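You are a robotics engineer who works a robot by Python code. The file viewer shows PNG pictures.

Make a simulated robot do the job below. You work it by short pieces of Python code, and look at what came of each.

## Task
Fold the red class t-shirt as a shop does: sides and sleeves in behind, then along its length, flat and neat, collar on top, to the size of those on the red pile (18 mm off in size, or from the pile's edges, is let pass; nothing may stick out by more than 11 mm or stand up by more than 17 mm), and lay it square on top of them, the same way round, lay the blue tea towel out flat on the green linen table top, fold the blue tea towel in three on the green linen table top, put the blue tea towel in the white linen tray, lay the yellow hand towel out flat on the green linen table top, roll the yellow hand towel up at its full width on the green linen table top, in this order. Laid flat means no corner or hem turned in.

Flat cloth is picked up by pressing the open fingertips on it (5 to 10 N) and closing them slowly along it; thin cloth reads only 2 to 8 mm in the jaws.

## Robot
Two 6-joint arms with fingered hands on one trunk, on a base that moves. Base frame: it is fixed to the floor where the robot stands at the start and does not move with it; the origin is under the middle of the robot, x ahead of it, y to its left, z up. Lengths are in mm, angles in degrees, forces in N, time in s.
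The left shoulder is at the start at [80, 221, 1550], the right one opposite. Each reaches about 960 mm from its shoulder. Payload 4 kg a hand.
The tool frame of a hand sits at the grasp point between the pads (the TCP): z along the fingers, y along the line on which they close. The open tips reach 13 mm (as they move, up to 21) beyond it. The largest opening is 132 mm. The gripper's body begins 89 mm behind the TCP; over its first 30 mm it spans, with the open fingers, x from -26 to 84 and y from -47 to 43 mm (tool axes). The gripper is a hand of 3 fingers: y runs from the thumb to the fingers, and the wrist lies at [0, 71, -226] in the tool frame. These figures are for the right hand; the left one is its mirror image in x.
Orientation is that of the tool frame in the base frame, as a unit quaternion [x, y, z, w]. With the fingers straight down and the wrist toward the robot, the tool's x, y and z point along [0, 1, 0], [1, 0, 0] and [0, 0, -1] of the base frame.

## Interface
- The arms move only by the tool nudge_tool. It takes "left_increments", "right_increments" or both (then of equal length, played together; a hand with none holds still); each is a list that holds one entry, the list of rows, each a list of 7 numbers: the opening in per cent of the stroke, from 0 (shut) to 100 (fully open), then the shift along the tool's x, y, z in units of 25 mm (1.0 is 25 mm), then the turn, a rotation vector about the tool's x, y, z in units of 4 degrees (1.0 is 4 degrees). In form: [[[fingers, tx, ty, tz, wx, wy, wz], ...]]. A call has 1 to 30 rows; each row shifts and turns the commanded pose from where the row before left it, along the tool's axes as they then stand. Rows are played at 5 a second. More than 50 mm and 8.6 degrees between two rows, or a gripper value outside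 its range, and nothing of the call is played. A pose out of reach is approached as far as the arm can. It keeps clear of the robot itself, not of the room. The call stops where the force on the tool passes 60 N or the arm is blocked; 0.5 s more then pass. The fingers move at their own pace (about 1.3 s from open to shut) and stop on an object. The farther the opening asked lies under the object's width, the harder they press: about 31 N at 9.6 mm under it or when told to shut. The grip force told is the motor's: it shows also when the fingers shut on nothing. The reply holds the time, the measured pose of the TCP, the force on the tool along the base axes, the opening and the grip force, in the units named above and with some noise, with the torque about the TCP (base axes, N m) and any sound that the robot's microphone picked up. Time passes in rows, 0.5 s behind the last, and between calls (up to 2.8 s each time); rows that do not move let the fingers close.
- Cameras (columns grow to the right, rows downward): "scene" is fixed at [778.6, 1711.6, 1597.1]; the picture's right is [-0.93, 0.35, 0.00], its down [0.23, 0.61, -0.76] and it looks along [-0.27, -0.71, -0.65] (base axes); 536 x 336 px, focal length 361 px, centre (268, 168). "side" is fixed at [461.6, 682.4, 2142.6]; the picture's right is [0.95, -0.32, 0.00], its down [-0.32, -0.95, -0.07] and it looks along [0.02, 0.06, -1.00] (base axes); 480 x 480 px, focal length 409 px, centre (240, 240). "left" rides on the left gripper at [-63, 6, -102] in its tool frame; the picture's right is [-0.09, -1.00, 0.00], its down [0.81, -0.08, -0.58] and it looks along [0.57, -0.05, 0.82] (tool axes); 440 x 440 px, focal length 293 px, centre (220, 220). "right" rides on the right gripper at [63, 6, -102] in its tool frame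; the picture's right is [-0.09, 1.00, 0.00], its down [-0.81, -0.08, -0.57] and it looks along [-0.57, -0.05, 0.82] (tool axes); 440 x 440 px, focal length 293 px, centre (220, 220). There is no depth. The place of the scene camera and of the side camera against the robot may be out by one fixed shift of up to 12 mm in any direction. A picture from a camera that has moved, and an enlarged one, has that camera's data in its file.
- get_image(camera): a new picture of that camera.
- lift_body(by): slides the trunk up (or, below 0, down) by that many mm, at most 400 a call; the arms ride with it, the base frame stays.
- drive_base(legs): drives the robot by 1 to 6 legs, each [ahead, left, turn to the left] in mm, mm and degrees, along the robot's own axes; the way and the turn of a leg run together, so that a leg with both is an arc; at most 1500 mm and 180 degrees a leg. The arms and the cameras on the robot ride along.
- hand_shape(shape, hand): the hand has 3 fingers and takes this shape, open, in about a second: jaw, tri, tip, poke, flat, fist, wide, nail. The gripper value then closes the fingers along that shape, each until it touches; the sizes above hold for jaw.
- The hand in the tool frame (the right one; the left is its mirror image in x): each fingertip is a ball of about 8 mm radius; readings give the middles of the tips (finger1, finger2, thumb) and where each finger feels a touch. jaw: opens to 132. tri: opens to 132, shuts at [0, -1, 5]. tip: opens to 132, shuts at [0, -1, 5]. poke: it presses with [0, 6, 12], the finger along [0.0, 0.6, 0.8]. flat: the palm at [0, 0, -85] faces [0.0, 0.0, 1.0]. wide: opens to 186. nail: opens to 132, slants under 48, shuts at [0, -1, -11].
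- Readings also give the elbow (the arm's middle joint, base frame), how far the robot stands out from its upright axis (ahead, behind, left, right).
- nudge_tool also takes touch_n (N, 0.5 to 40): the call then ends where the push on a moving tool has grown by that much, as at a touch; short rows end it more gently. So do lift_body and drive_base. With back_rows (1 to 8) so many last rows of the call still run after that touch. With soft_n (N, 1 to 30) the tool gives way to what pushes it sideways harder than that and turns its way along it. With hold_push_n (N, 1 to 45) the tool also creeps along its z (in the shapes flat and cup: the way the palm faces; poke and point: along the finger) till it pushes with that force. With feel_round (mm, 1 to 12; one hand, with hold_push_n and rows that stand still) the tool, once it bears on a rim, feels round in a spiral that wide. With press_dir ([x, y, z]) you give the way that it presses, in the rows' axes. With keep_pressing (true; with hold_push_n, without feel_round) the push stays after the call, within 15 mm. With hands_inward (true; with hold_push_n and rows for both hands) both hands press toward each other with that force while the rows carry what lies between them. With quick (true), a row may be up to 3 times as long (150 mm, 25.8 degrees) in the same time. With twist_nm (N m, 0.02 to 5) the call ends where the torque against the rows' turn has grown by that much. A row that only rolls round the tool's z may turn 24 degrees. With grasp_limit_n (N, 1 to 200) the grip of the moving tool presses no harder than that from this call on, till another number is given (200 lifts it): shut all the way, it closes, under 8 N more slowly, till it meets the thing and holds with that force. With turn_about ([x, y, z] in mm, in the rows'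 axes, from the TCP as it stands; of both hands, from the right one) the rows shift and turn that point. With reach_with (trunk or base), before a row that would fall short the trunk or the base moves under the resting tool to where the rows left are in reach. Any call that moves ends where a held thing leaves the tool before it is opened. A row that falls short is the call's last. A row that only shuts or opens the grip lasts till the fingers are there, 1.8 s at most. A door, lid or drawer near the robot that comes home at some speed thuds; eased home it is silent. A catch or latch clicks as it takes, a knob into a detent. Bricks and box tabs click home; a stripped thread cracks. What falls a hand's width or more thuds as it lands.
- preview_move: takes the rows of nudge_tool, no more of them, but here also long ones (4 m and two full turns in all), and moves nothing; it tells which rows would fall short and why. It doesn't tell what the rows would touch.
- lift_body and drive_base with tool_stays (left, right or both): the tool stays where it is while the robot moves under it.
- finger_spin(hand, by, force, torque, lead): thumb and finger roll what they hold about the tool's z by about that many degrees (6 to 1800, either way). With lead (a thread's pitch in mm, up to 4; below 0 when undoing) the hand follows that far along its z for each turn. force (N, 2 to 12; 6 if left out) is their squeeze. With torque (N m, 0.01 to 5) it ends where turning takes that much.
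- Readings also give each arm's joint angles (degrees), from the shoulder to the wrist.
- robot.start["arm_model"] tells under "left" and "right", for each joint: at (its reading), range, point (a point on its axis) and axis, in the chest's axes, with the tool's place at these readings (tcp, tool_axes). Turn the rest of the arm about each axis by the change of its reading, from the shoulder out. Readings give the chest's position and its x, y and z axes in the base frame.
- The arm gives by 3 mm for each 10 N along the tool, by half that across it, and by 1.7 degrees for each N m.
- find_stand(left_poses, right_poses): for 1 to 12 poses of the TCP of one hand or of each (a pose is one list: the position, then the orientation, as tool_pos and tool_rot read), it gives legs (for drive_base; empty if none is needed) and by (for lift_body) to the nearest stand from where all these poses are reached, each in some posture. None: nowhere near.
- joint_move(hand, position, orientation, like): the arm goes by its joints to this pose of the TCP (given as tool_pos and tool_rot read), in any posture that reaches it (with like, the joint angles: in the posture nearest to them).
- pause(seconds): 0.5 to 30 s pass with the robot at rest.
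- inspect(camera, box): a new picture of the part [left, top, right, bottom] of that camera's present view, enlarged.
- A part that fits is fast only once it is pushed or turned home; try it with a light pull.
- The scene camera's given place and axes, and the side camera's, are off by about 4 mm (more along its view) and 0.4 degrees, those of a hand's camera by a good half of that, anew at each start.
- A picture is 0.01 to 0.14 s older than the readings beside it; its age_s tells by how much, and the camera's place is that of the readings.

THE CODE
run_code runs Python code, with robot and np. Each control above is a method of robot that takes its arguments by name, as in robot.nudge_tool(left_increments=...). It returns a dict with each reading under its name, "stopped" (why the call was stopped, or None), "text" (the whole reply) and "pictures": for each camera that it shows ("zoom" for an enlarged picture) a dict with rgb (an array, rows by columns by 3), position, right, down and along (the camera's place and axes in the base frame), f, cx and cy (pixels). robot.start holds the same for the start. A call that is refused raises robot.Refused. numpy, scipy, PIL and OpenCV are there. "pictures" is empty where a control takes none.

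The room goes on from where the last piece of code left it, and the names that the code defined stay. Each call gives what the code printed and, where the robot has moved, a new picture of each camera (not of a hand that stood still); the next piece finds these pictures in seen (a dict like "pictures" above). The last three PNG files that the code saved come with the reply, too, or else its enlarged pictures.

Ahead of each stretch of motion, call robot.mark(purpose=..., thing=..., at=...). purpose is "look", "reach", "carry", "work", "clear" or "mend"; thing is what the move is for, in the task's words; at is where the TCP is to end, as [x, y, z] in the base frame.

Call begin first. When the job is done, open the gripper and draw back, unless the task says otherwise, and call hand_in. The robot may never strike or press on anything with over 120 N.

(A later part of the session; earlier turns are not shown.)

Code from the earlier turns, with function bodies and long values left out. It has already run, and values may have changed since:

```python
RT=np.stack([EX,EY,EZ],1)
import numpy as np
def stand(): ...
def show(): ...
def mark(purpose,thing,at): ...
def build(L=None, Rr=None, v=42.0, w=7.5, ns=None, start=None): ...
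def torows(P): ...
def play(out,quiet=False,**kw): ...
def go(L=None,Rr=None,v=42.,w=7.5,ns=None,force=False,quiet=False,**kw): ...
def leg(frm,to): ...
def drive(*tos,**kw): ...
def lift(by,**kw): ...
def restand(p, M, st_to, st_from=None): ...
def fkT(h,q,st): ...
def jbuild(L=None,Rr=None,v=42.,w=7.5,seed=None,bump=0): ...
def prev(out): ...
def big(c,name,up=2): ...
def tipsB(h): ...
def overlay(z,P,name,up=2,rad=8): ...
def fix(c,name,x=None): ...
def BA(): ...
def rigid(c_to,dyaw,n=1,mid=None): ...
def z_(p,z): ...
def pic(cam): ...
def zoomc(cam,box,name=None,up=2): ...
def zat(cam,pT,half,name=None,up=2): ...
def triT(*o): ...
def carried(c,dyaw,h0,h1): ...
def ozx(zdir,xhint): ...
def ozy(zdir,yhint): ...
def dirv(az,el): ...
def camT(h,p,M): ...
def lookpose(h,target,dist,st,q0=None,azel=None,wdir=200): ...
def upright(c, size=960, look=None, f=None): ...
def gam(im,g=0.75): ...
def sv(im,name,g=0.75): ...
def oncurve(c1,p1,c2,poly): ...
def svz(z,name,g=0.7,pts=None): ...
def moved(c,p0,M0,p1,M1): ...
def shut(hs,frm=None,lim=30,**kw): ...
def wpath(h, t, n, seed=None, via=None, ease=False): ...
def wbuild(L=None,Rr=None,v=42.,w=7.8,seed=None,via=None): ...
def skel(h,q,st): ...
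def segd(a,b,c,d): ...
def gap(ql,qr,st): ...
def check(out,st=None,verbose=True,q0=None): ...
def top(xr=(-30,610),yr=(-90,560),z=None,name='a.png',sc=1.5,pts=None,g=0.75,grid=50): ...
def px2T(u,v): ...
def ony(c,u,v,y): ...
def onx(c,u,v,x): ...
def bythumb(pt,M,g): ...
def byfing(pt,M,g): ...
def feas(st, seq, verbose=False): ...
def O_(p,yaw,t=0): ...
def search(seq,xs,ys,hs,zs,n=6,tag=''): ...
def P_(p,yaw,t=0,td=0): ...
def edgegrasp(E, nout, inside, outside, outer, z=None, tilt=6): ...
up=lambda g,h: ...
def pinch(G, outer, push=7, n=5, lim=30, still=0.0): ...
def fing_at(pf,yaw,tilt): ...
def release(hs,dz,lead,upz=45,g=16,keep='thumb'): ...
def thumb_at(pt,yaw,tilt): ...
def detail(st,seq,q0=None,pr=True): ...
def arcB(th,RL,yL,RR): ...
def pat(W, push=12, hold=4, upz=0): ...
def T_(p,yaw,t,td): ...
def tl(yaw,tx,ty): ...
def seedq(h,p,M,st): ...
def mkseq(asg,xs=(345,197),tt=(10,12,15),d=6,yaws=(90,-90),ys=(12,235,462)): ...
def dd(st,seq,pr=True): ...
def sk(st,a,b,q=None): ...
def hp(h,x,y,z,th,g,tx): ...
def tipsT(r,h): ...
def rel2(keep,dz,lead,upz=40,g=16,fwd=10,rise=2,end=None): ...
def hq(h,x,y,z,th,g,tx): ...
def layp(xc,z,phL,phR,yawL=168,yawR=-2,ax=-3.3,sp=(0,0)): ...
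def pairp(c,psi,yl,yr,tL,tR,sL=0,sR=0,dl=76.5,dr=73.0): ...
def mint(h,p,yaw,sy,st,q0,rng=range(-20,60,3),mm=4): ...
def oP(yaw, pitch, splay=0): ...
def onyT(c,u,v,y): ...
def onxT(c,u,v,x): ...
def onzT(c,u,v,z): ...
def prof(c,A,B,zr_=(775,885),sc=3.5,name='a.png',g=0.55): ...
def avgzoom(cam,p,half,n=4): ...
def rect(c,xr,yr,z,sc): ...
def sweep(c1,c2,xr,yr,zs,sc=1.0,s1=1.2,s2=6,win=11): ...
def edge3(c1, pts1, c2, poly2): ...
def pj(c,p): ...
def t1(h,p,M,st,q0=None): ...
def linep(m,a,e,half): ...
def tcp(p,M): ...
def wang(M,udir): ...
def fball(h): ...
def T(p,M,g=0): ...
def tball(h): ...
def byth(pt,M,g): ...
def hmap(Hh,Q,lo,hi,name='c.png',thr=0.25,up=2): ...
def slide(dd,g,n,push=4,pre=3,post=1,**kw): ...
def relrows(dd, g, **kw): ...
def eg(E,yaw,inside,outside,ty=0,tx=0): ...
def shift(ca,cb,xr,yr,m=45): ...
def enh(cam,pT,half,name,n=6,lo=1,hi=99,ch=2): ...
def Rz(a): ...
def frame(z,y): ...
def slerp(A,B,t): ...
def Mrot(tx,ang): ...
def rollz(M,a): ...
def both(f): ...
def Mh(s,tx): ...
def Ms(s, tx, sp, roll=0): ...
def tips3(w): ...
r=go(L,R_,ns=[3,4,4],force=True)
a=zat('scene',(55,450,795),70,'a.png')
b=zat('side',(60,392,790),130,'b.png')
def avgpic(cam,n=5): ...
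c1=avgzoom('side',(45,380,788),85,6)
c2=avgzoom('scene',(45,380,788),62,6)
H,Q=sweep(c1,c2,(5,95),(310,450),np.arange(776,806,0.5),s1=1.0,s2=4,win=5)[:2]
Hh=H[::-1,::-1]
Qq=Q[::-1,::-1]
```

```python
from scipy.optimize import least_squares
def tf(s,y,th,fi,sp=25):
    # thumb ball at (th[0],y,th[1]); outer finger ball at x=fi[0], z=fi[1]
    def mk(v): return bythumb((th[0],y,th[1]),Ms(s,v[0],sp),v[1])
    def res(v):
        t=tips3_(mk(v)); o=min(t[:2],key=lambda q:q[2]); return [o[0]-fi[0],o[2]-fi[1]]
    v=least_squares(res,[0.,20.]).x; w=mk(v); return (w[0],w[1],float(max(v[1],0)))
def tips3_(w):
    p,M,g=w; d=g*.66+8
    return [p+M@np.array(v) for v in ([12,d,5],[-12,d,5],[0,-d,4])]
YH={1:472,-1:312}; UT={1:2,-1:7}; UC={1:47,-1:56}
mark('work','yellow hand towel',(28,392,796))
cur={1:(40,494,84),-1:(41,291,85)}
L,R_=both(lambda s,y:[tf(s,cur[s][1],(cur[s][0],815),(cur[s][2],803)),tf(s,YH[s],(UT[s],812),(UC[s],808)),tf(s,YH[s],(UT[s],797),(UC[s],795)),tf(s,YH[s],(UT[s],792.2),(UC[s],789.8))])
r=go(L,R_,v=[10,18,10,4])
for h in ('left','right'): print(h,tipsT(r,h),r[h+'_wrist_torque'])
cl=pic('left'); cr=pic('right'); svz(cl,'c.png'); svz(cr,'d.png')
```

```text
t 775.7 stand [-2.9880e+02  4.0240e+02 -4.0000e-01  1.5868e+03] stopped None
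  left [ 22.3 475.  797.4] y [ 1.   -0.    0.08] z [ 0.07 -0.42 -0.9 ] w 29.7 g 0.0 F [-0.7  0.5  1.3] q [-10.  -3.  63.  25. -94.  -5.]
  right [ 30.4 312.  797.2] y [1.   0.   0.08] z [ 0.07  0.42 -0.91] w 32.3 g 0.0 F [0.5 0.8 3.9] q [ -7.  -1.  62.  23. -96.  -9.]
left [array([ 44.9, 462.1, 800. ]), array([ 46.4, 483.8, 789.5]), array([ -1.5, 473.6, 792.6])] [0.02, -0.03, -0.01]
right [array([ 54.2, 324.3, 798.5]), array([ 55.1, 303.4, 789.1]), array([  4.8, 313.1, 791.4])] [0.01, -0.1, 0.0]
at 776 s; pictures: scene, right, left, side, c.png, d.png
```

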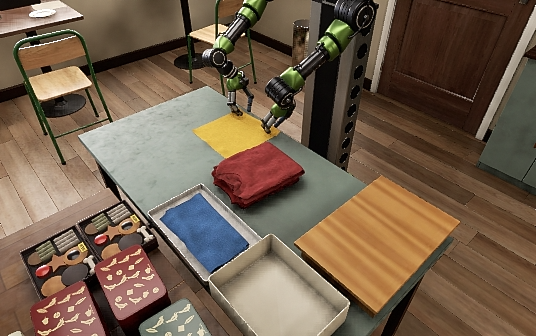

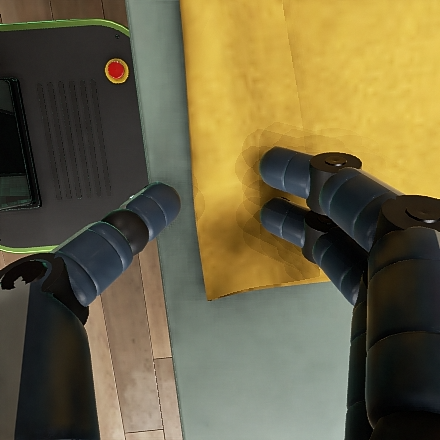

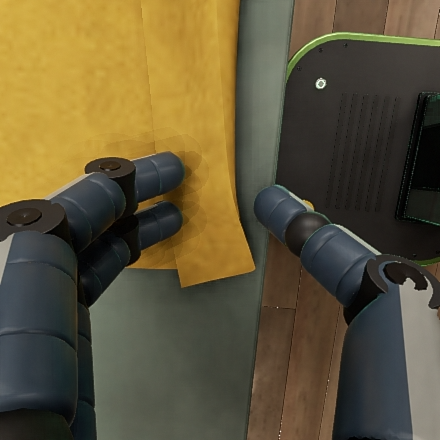

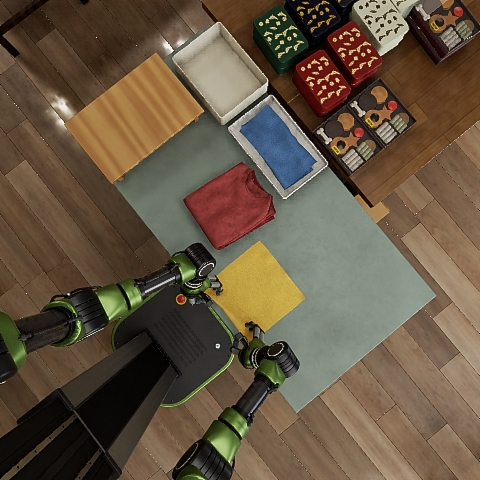

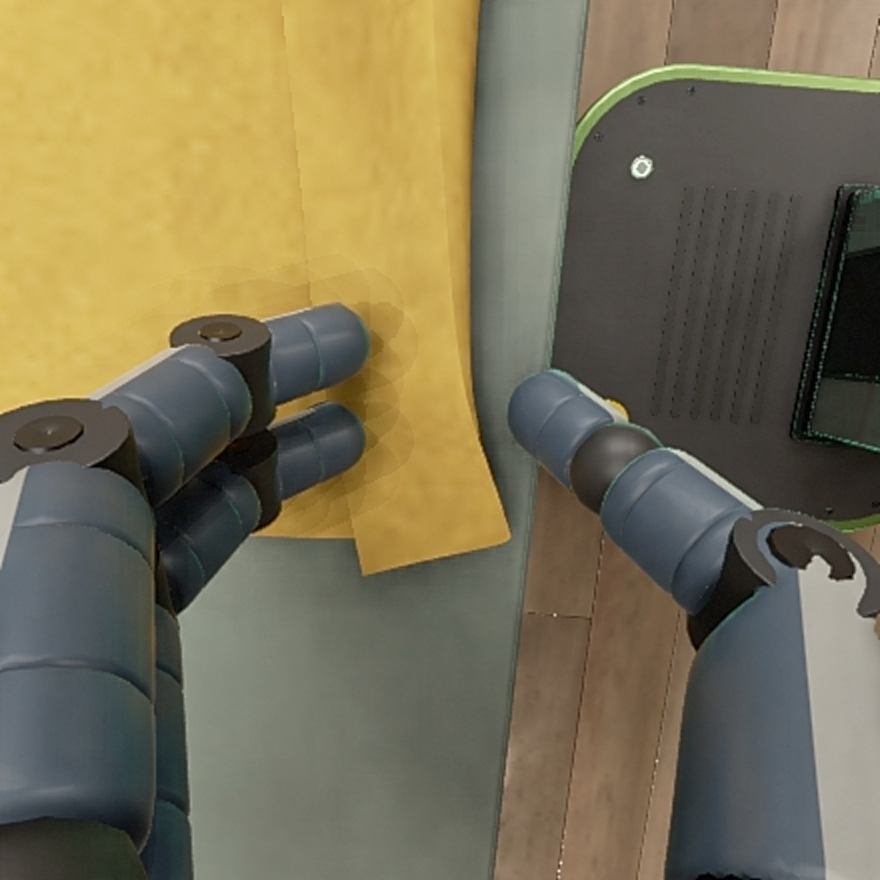

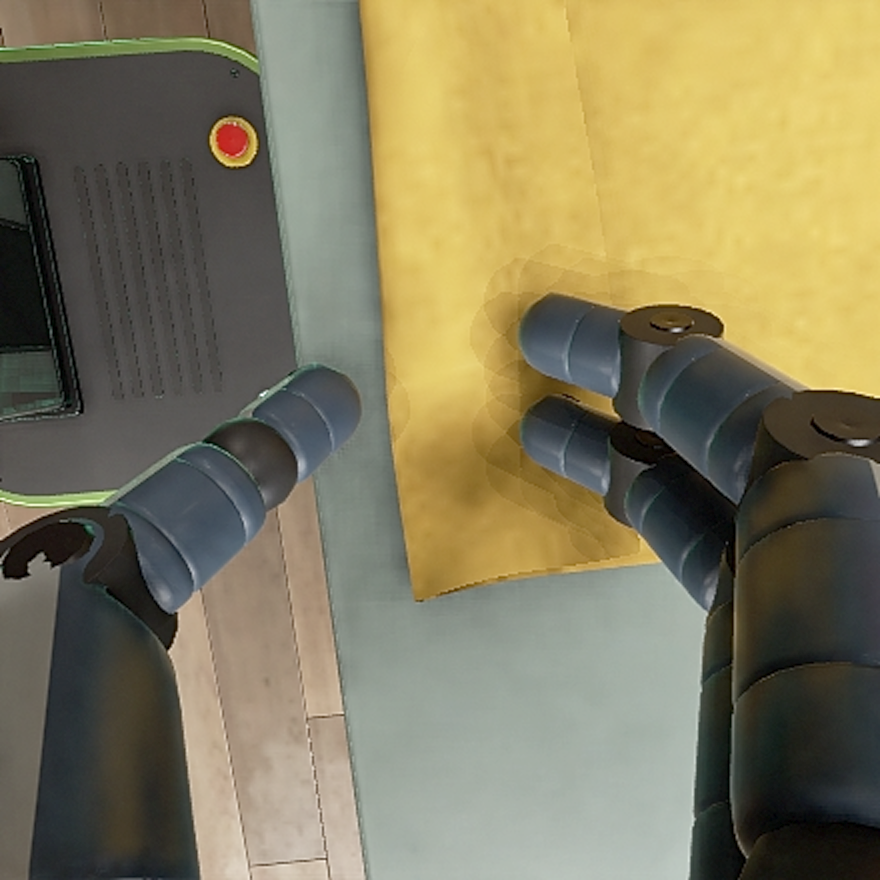

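```python
show()
import inspect as _i
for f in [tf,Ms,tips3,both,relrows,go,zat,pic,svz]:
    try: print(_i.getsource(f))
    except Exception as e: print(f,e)
```

```text
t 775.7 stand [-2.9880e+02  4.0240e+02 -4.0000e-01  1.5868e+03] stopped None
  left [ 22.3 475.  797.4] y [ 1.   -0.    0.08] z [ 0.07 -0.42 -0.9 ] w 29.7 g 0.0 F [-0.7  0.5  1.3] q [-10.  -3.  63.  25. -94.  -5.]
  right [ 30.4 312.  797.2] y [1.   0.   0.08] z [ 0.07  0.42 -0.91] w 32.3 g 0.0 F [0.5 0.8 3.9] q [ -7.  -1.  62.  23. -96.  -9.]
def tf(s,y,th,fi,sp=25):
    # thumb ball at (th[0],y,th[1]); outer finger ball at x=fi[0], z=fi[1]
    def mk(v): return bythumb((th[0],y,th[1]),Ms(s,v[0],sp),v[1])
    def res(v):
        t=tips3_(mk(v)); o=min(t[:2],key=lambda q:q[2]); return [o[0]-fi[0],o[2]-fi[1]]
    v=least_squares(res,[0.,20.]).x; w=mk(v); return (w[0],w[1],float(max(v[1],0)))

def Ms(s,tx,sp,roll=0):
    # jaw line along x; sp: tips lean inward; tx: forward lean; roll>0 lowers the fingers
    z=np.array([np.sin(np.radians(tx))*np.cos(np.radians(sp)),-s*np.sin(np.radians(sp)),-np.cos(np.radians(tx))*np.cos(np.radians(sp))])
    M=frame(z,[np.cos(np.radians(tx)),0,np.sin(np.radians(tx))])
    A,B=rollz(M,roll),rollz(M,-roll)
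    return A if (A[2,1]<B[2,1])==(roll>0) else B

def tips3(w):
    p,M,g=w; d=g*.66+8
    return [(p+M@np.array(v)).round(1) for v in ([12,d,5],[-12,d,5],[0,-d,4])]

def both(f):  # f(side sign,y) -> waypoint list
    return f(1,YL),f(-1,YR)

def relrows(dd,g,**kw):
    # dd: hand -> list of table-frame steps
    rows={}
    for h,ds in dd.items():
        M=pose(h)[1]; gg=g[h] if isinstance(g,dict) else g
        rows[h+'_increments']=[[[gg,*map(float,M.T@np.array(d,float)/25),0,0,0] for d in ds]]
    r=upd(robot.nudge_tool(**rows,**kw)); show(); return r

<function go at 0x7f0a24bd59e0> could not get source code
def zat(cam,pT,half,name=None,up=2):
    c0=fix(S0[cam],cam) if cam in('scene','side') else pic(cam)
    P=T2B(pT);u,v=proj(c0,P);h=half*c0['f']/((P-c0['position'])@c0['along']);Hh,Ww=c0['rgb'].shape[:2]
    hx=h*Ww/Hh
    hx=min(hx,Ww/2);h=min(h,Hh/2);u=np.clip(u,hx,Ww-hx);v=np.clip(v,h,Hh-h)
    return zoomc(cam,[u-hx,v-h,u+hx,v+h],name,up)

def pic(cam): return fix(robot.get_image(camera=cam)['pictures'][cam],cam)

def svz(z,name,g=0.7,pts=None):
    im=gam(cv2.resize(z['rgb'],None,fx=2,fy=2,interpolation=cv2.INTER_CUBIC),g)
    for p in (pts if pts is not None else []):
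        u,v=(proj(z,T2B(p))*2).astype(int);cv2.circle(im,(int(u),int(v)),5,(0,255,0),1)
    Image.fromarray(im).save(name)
at 776 s; pictures: none, as the robot has not moved
```

```python
for c in ['left','right']:
    z=pic(c); svz(z,f'{c}.png',g=1.0)
z=zat('side',(100,390,780),200,'side.png')
```

```text
at 776 s; pictures: left.png, right.png, side.png
```

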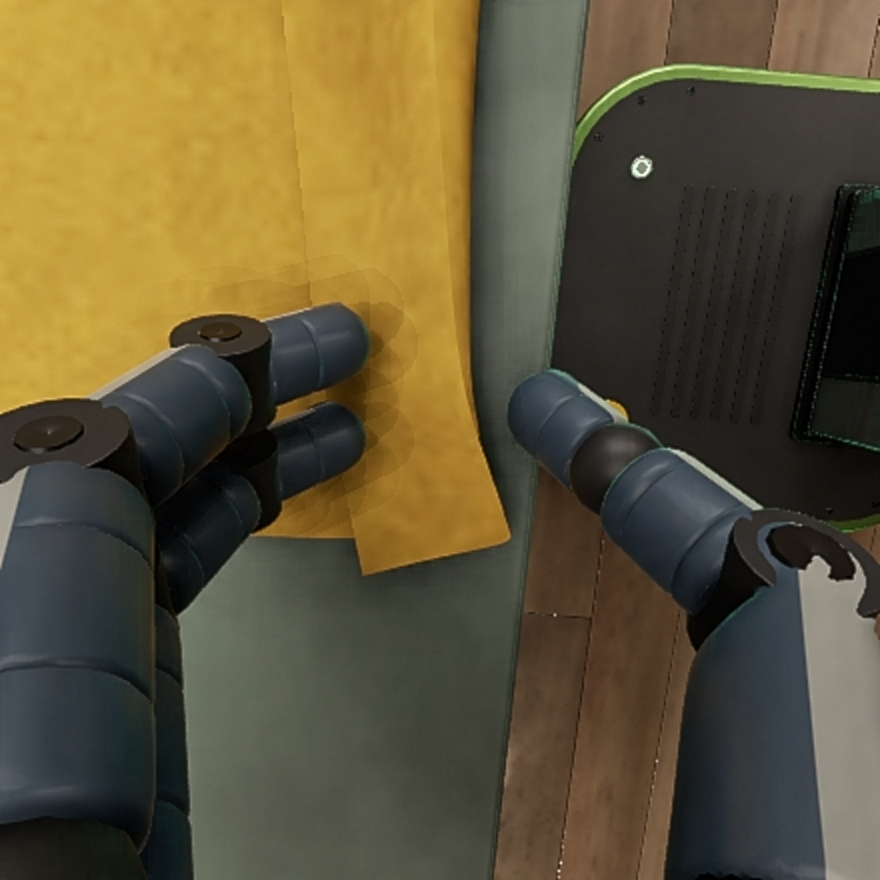

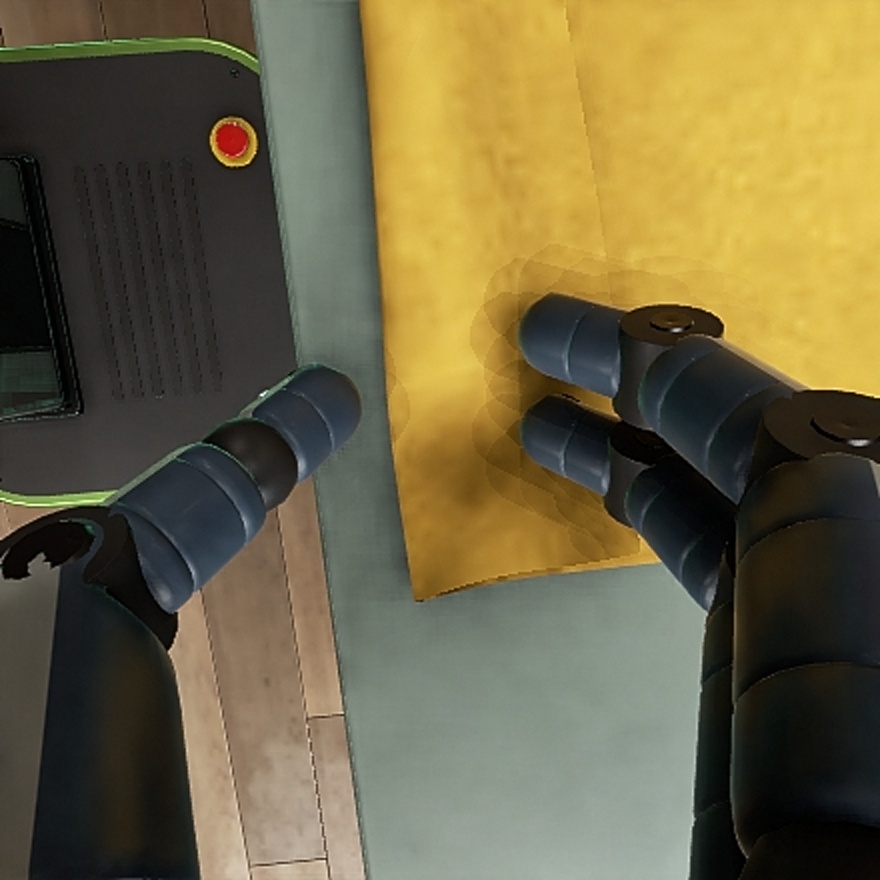

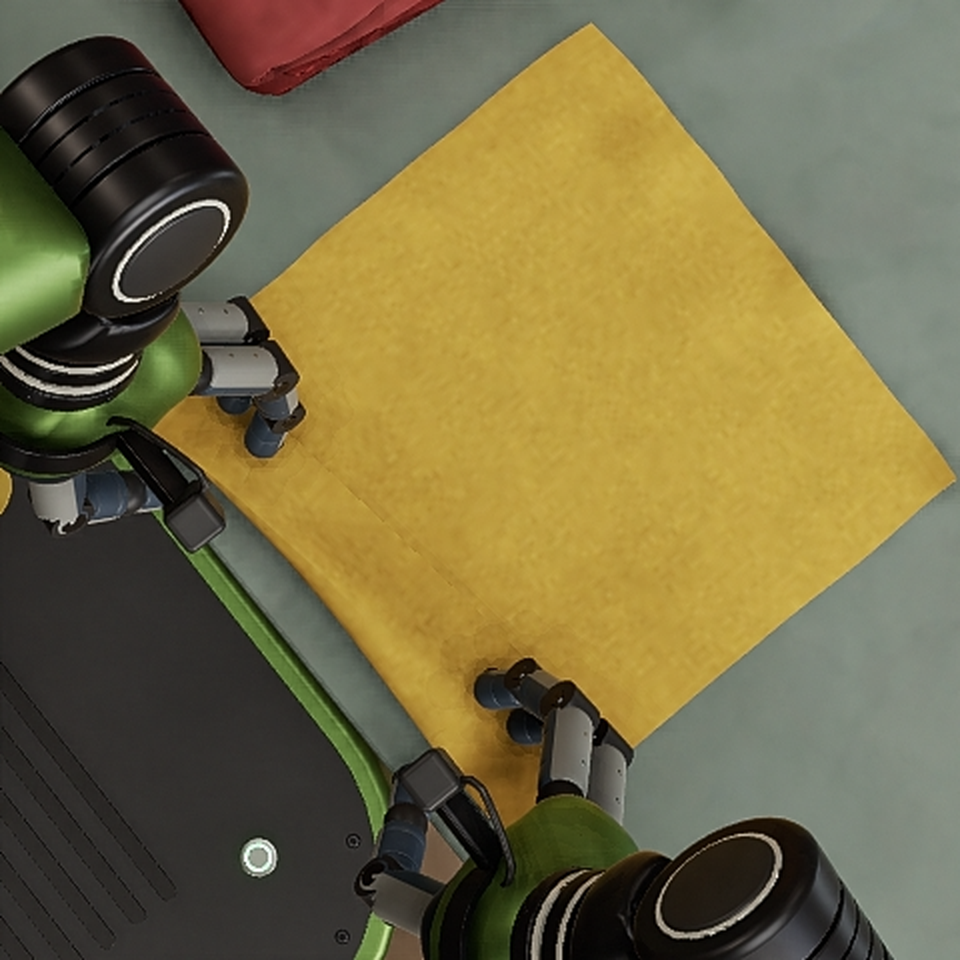

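```python
FI={1:(46.4,789.3),-1:(55.1,789.3)}
YH={1:473.6,-1:313.1}
TH={1:[(5,792),(12,797.5)],-1:[(11,792),(18,797.5)]}
L,Rr=both(lambda s,y:[tf(s,YH[s],t,FI[s]) for t in TH[s]])
for w in L+Rr: print(tips3(w),round(w[2],1))
mark('work','yellow hand towel',(35,390,798))
r=go(L,Rr,v=15,w=10)
print(tipsT(r,'left'),tipsT(r,'right'))
```

```text
[array([ 46.4, 484.1, 789.3]), array([ 45.6, 462.3, 799.4]), array([  5. , 473.6, 792. ])] 19.0
[array([ 46.4, 484.1, 789.3]), array([ 47.1, 462.3, 799.4]), array([ 12. , 473.6, 797.5])] 14.3
[array([ 54.3, 324.4, 799.4]), array([ 55.1, 302.6, 789.3]), array([ 11. , 313.1, 792. ])] 21.0
[array([ 55.7, 324.4, 799.4]), array([ 55.1, 302.6, 789.3]), array([ 18. , 313.1, 797.5])] 16.3
Traceback (most recent call last):
  File "code354", line 7, in <module>
    r=go(L,Rr,v=15,w=10)
TypeError: loop of ufunc does not support argument 0 of type dict which has no callable degrees method
at 776 s; pictures: none, as the robot has not moved
```

```python
TH=float(np.arctan2(RT[1,0],RT[0,0])); print(np.degrees(TH), stand())
# which globals are used by helpers (avoid overwriting)
import types
used=set()
def names(co):
    s=set(co.co_names)
    for k in co.co_consts:
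        if isinstance(k,types.CodeType): s|=names(k)
    return s
G=dict(globals())
for k,v in G.items():
    if isinstance(v,types.FunctionType) and v.__globals__ is globals(): used|=names(v.__code__)
print(sorted(n for n in used if n in G and not callable(G[n]) and not isinstance(G[n],types.ModuleType)))
```

```text
20.4 (np.float64(-298.7794512645864), np.float64(402.38281462064526), np.float64(-0.3999999999999986), 1586.8)
['AM', 'CAL', 'EX', 'EY', 'EZ', 'GAPMIN', 'GR', 'JI', 'KN', 'Mx', 'O', 'OBS', 'RT', 'S0', 'SAME', 'ST', 'TH', 'YL', 'YR', 'ZK', 'ZT', 'o_', 'r_', 'robot', 'x']
at 776 s; pictures: none, as the robot has not moved
```

```python
THB={1:[(5,792),(12,797.5)],-1:[(11,792),(18,797.5)]}
L,Rr=both(lambda s,y:[tf(s,YH[s],t,FI[s]) for t in THB[s]])
mark('work','yellow hand towel',(35,390,798))
r=go(L,Rr,v=15,w=10)
print(tipsT(r,'left'),tipsT(r,'right'))
for c in ['left','right']:
    z=pic(c); svz(z,f'{c}.png',g=1.0)
z=zat('side',(50,390,780),150,'side.png')
```

```text
t 776.8 stand [-2.9870e+02  4.0240e+02 -4.0000e-01  1.5868e+03] stopped None
  left [ 29.4 475.9 799.9] y [ 1.    0.   -0.07] z [-0.06 -0.42 -0.9 ] w 18.8 g 5.5 F [ 0.2 -0.5  0.3] q [  -9.    4.   53.   26. -100.   -4.]
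  right [ 34.6 310.  800.9] y [ 1.   -0.   -0.06] z [-0.06  0.42 -0.9 ] w 19.9 g 0.0 F [0.1 0.1 0.9] q [  -6.    5.   52.   23. -101.   -8.]
[array([ 43.8, 463.2, 800.1]), array([ 43.8, 485.2, 790.5]), array([ 16.1, 474.8, 798.2])] [array([ 50.1, 322. , 801.7]), array([ 48.9, 300.8, 791.1]), array([ 19.5, 311.5, 798.9])]
at 777 s; pictures: scene, right, left, side, left.png, right.png, side.png
```

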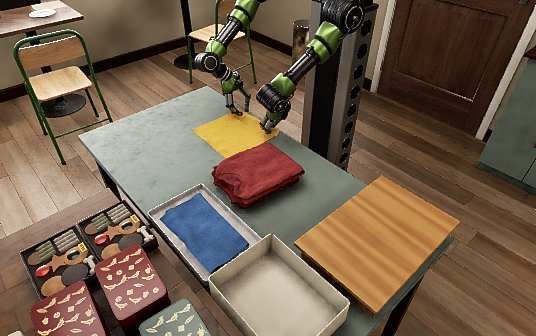

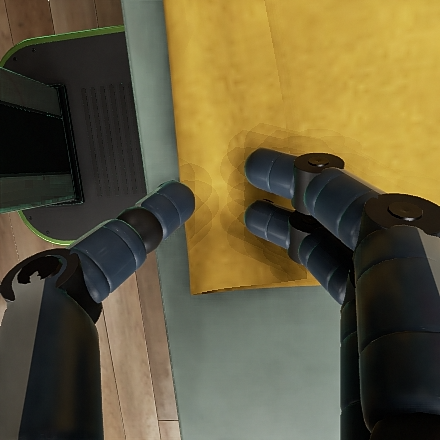

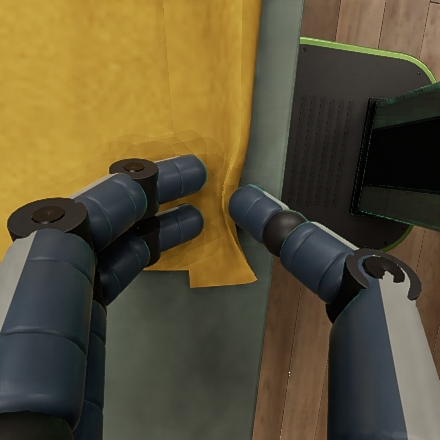

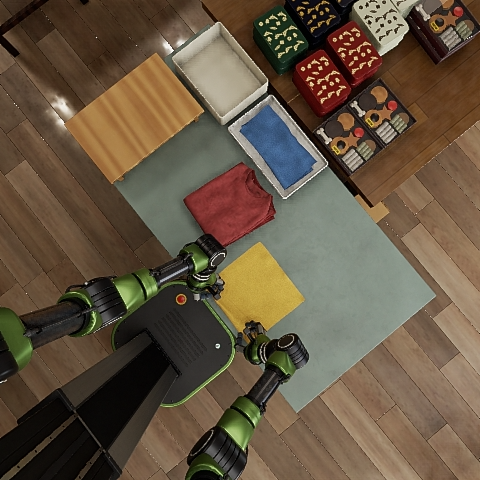

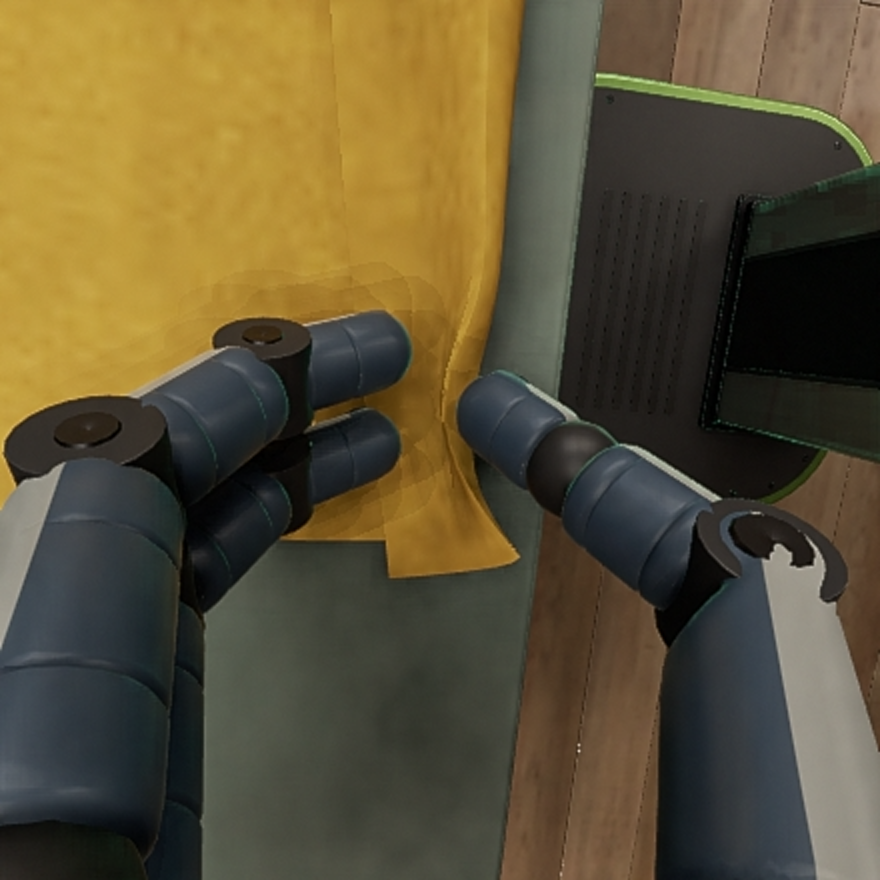

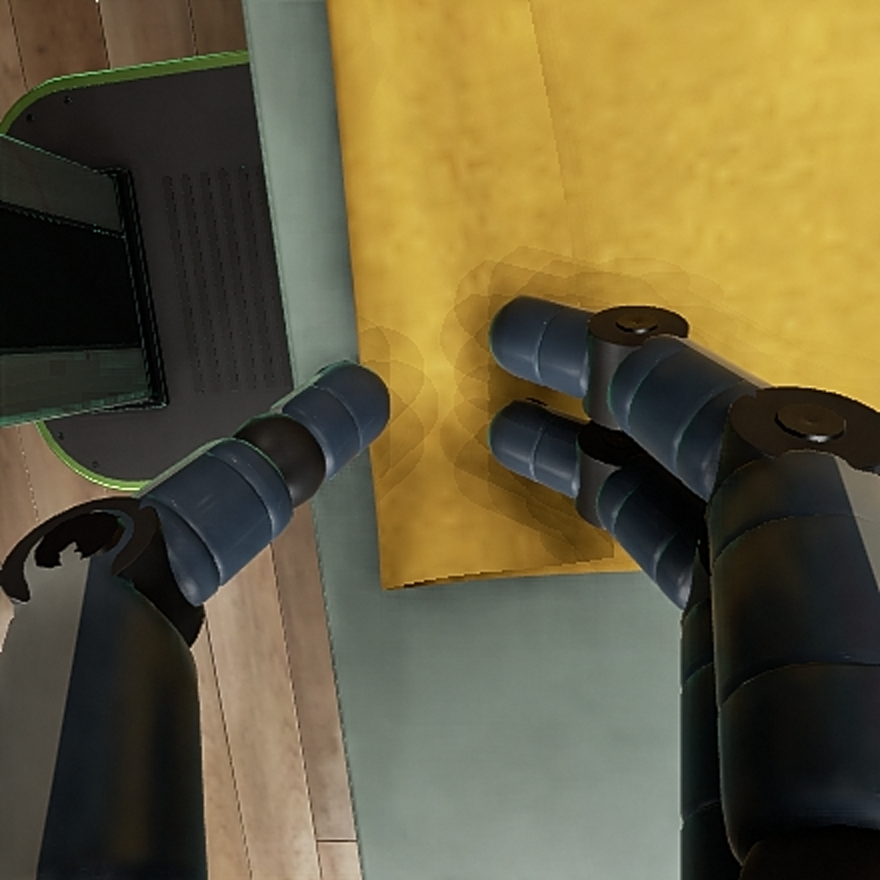

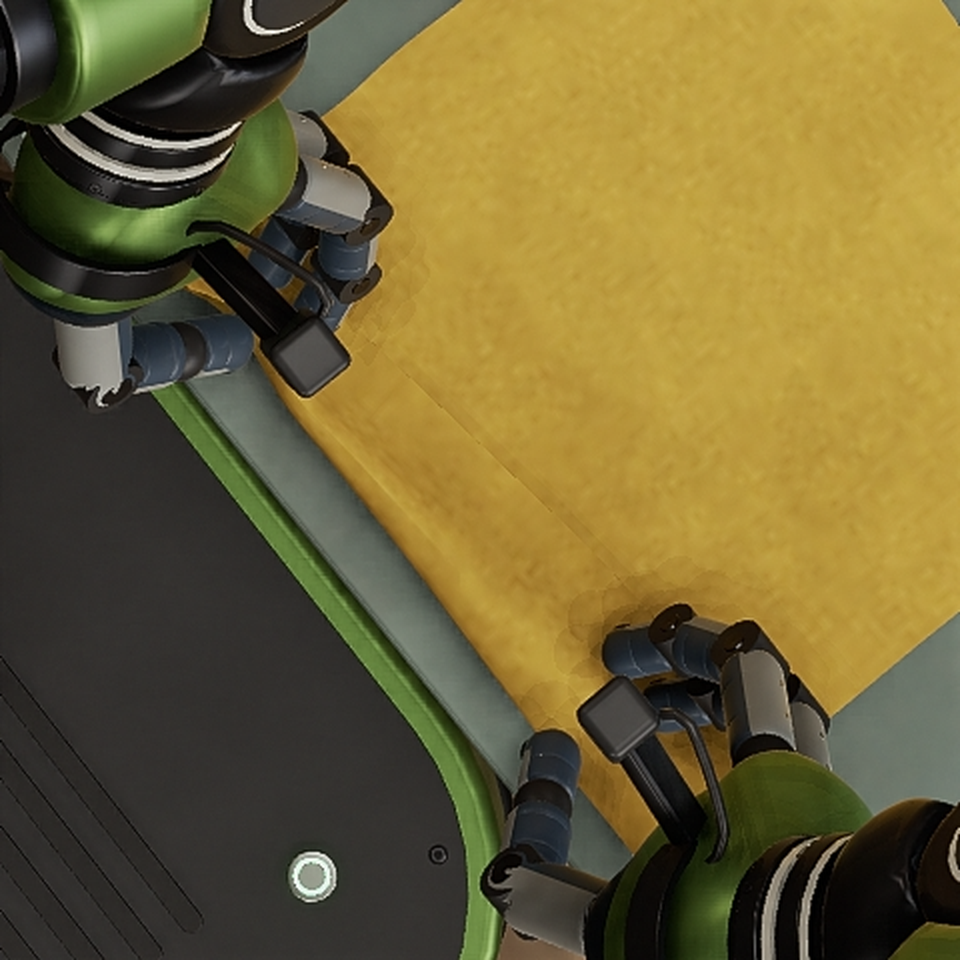

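```python
rr=robot.get_image(camera='left')
print(rr['text'][:1500])
print(r['text'][:3000])
```

```text
taken
time_s: 776.8
left_tool_pos: [349.1, 635.9, 799.9]
left_tool_rot: [0.549, 0.806, -0.151, 0.159]
left_ft_force: [0.4, -0.4, 0.3]
left_wrist_torque: [0.0, -0.01, -0.05]
left_gripper_width: 18.8
left_grip_force: 5.5
left_shape: jaw
left_fingertips: [[-12.1, 14.3, 4.3], [12.0, 15.0, 3.7], [0.2, -13.2, 2.8]]
left_joint angles: [-8.9, 4.4, 0.0, 53.0, 26.1, -100.2, -4.5]
left_elbow: [130.2, 699.0, 1218.7]
right_tool_pos: [411.8, 482.2, 800.9]
right_tool_rot: [0.564, 0.797, 0.098, -0.195]
right_ft_force: [0.1, 0.1, 0.9]
right_wrist_torque: [-0.01, 0.02, -0.04]
right_gripper_width: 19.9
right_grip_force: 0.0
right_shape: jaw
right_fingertips: [[11.7, 15.4, 3.5], [-12.0, 14.9, 4.2], [0.1, -15.0, 3.3]]
right_joint angles: [-5.7, 5.1, 0.0, 52.2, 23.3, -101.2, -7.8]
right_elbow: [283.5, 304.8, 1216.0]
left joints allow a turn about the tool's z of: [170.0, -160.0]
right joints allow a turn about the tool's z of: [170.0, -160.0]
trunk travel left (down, up): [-840.0, 0.0]
robot x, y, heading: [67.2, 452.7, 20.0]
stands out: [478.0, 290.0, 303.0, 299.0]
chest position: [67.6, 455.3, 1586.8]
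chest axes: [[0.9394, 0.3427, -0.0018], [-0.3427, 0.9394, 0.0], [0.0017, 0.0006, 1.0]]
stops so far: 2, the hardest at 96 N
at 777 s; pictures: none, as the robot has not moved
```

```python
zl=zat('left',(25,480,790),45,'zl.png')
zr=zat('right',(30,300,790),45,'zr.png')
zs=zat('scene',(40,400,790),110,'zs.png')
```

```text
at 777 s; pictures: zl.png, zr.png, zs.png
```

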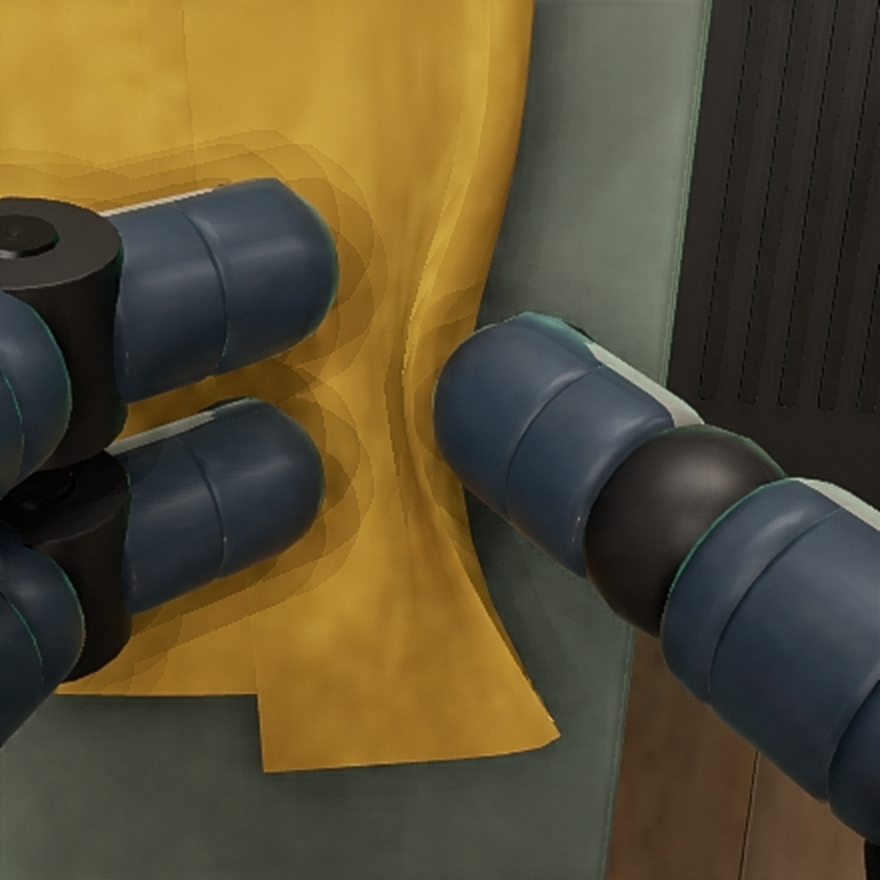

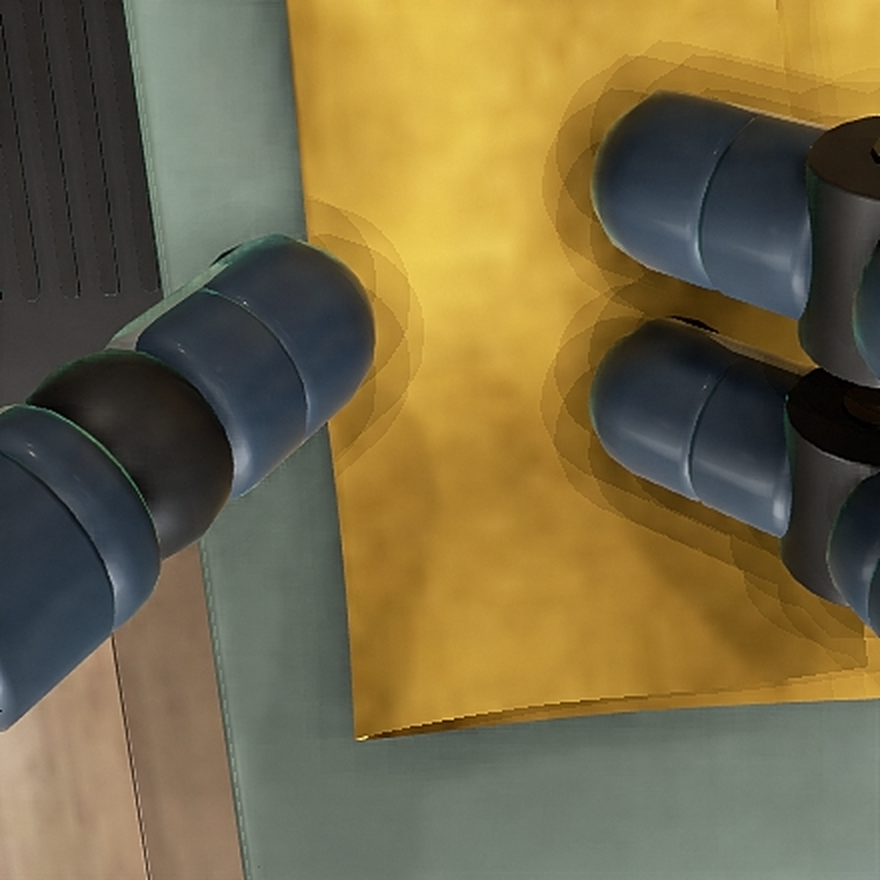

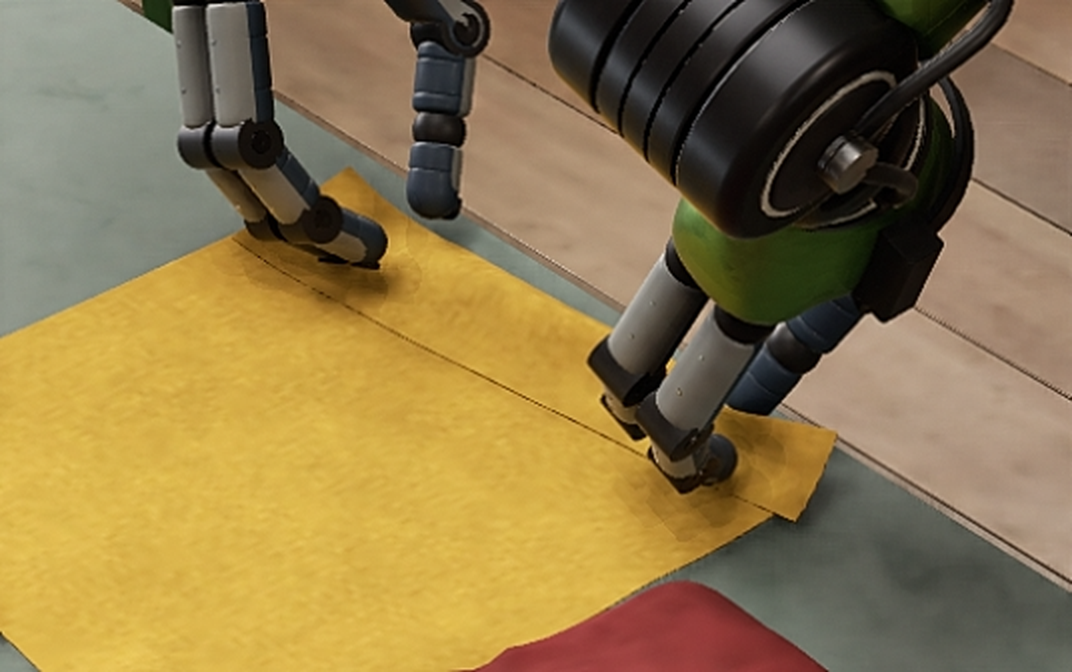

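```python
zS=zat('side',(130,390,780),200,'side.png')
zl=pic('left'); zr=pic('right')
svz(zl,'left.png',1.0); svz(zr,'right.png',1.0)
```

```text
at 777 s; pictures: side.png, left.png, right.png
```

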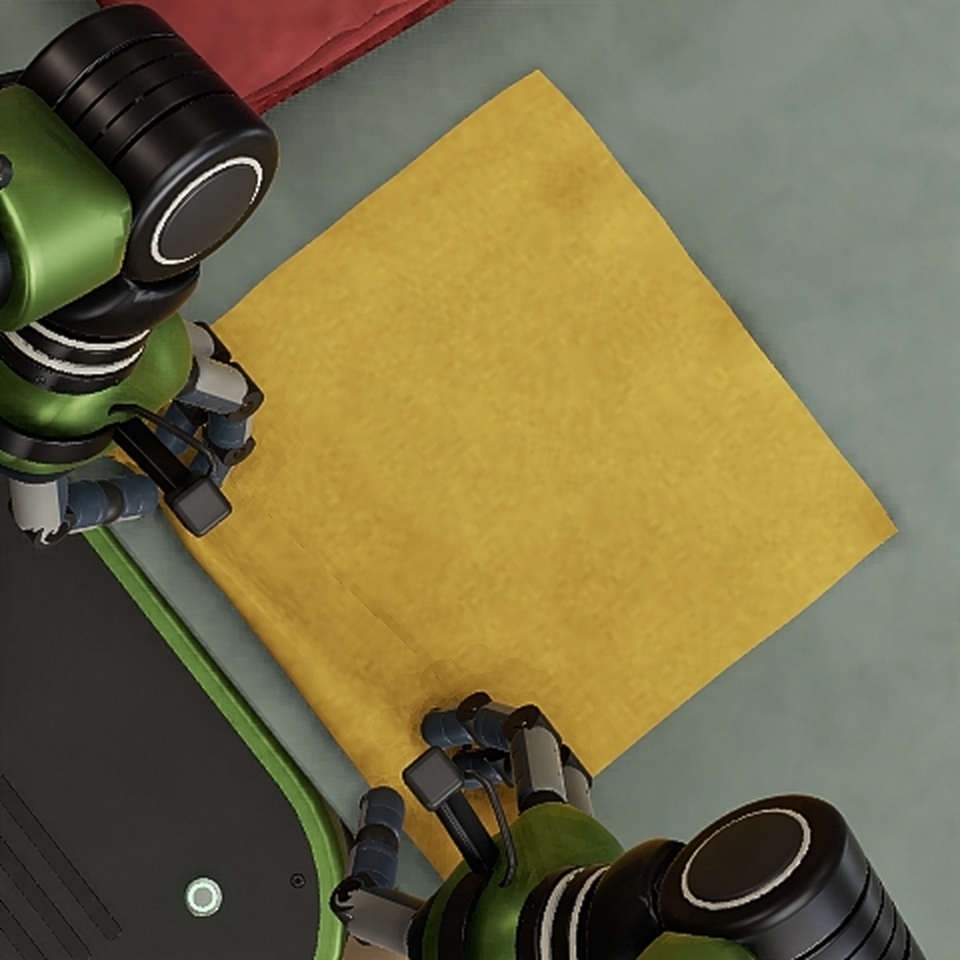

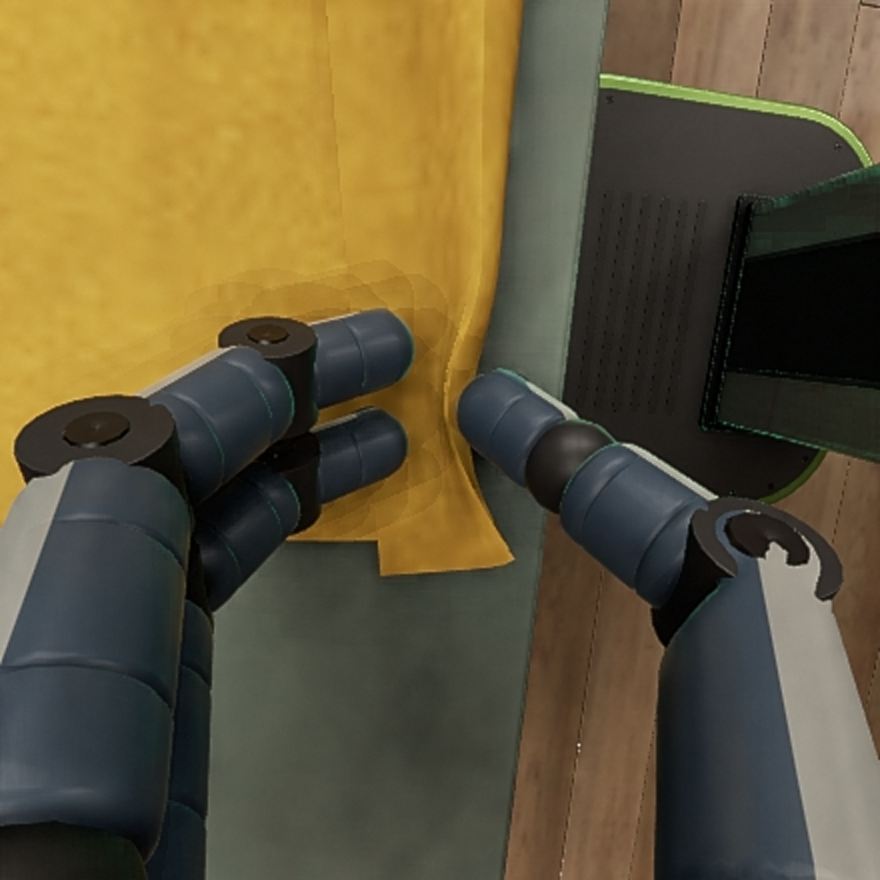

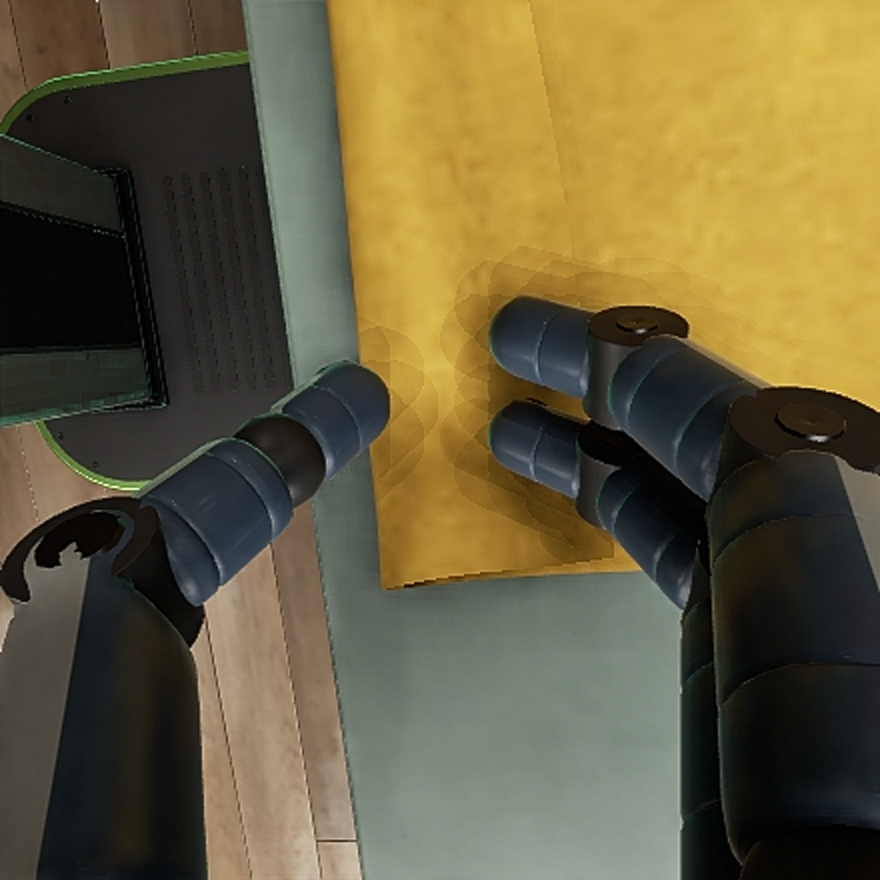

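```python
for n,uv in dict(farL=(539,69),farM=(720,285),farR=(897,531),Ledge1=(400,180),Ledge2=(270,275),Ledge3=(215,322),Redge=(750,653),Redge2=(595,776)).items(): print(n,onzT(zS,*uv,781))
for uv in [(200,563),(250,630),(300,698),(350,760),(440,868)]: print('rear',onzT(zS,*uv,786))
for uv in [(275,518),(330,572),(410,645),(445,675)]: print('hem',onzT(zS,*uv,783))
print('right cam')
for uv in [(328,0),(345,200),(360,370),(384,588)]: print('rear',onzT(zr,*uv,785))
for uv in [(530,0),(575,250),(612,557)]: print('hem',onzT(zr,*uv,783))
print('edge',onzT(zr,620,571,781), [onzT(zr,*uv,780) for uv in [(244,0),(290,370),(367,879)]])
print('left cam')
for uv in [(523,0),(505,200),(490,320),(513,560)]: print('rear',onzT(zl,*uv,788))
for uv in [(326,0),(347,280),(381,574)]: print('hem',onzT(zl,*uv,783))
print('edge',onzT(zl,300,541,781), [onzT(zl,*uv,780) for uv in [(610,0),(570,370),(505,879)]])
```

```text
farL [256.1 509.7 781. ]
farM [258.2 391.8 781. ]
farR [251.1 266.4 781. ]
Ledge1 [181.3 509.9 781. ]
Ledge2 [114. 513. 781.]
Ledge3 [ 83.8 512.1 781. ]
Redge [171.6 265.7 781. ]
Redge2 [ 89.6 266.9 781. ]
rear [ 17. 438. 786.]
rear [ 16.  403.5 786. ]
rear [ 14.8 368.8 786. ]
rear [ 15.  336.1 786. ]
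rear [ 16.4 278.6 786. ]
hem [ 52.7 432.9 783. ]
hem [ 56.6 401.2 783. ]
hem [ 63.6 357.  783. ]
hem [ 67.2 338.3 783. ]
right cam
rear [ 18.7 396.5 785. ]
rear [ 17.7 357.  785. ]
rear [ 16.9 319.8 785. ]
rear [ 16.9 266.2 785. ]
hem [ 60.2 391.7 783. ]
hem [ 66.9 341.7 783. ]
hem [ 72.2 270.9 783. ]
edge [ 74.3 266.4 781. ] [array([ -1.1, 401.7, 780. ]), array([ -1.6, 321. , 780. ]), array([  1.5, 176.4, 780. ])]
left cam
rear [ 20.4 390.9 788. ]
rear [ 19.9 429.9 788. ]
rear [ 20.6 455.5 788. ]
rear [  9.  511.8 788. ]
hem [ 60.5 394.1 783. ]
hem [ 52.9 449.6 783. ]
hem [ 40.4 518.9 783. ]
edge [ 60.5 512.  781. ] [array([-6.000e-01,  3.838e+02,  7.800e+02]), array([ -2. , 465.4, 780. ]), array([ -1.7, 611.3, 780. ])]
at 777 s; pictures: none, as the robot has not moved
```

```python
mark('work','yellow hand towel',(2,390,799))
r=slide({'left':(-30,0,0),'right':(-30,0,0)},{'left':14.3,'right':16.3},8,push=3,pre=3,post=2)
print(tipsT(r,'left'),tipsT(r,'right'))
def look2(half=150,x=50):
    global zl,zr,zS
    zl=pic('left'); zr=pic('right'); svz(zl,'left.png',1.0); svz(zr,'right.png',1.0)
    zS=zat('side',(x,390,780),half,'side.png')
look2(200,100)
```

```text
t 780.3 stand [-2.9880e+02  4.0240e+02 -4.0000e-01  1.5869e+03] stopped None
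  left [4.000e-01 4.757e+02 8.020e+02] y [ 1.    0.   -0.07] z [-0.06 -0.42 -0.9 ] w 14.2 g 0.7 F [0.8 0.1 2.2] q [ -10.   -0.   59.   27. -101.   -3.]
  right [  6.8 310.6 800.8] y [ 1.   -0.   -0.06] z [-0.06  0.42 -0.9 ] w 21.4 g 0.1 F [ 0.7 -0.4 -0.1] q [  -6.    0.   58.   24. -102.   -7.]
[array([ 14.9, 462.7, 801.6]), array([ 14.7, 484.5, 791.5]), array([-15. , 473.8, 800.1])] [array([ 26.1, 323.1, 799.9]), array([ 24. , 301.6, 790.5]), array([-14.3, 312.1, 798.7])]
at 780 s; pictures: scene, right, left, side, left.png, right.png, side.png
```

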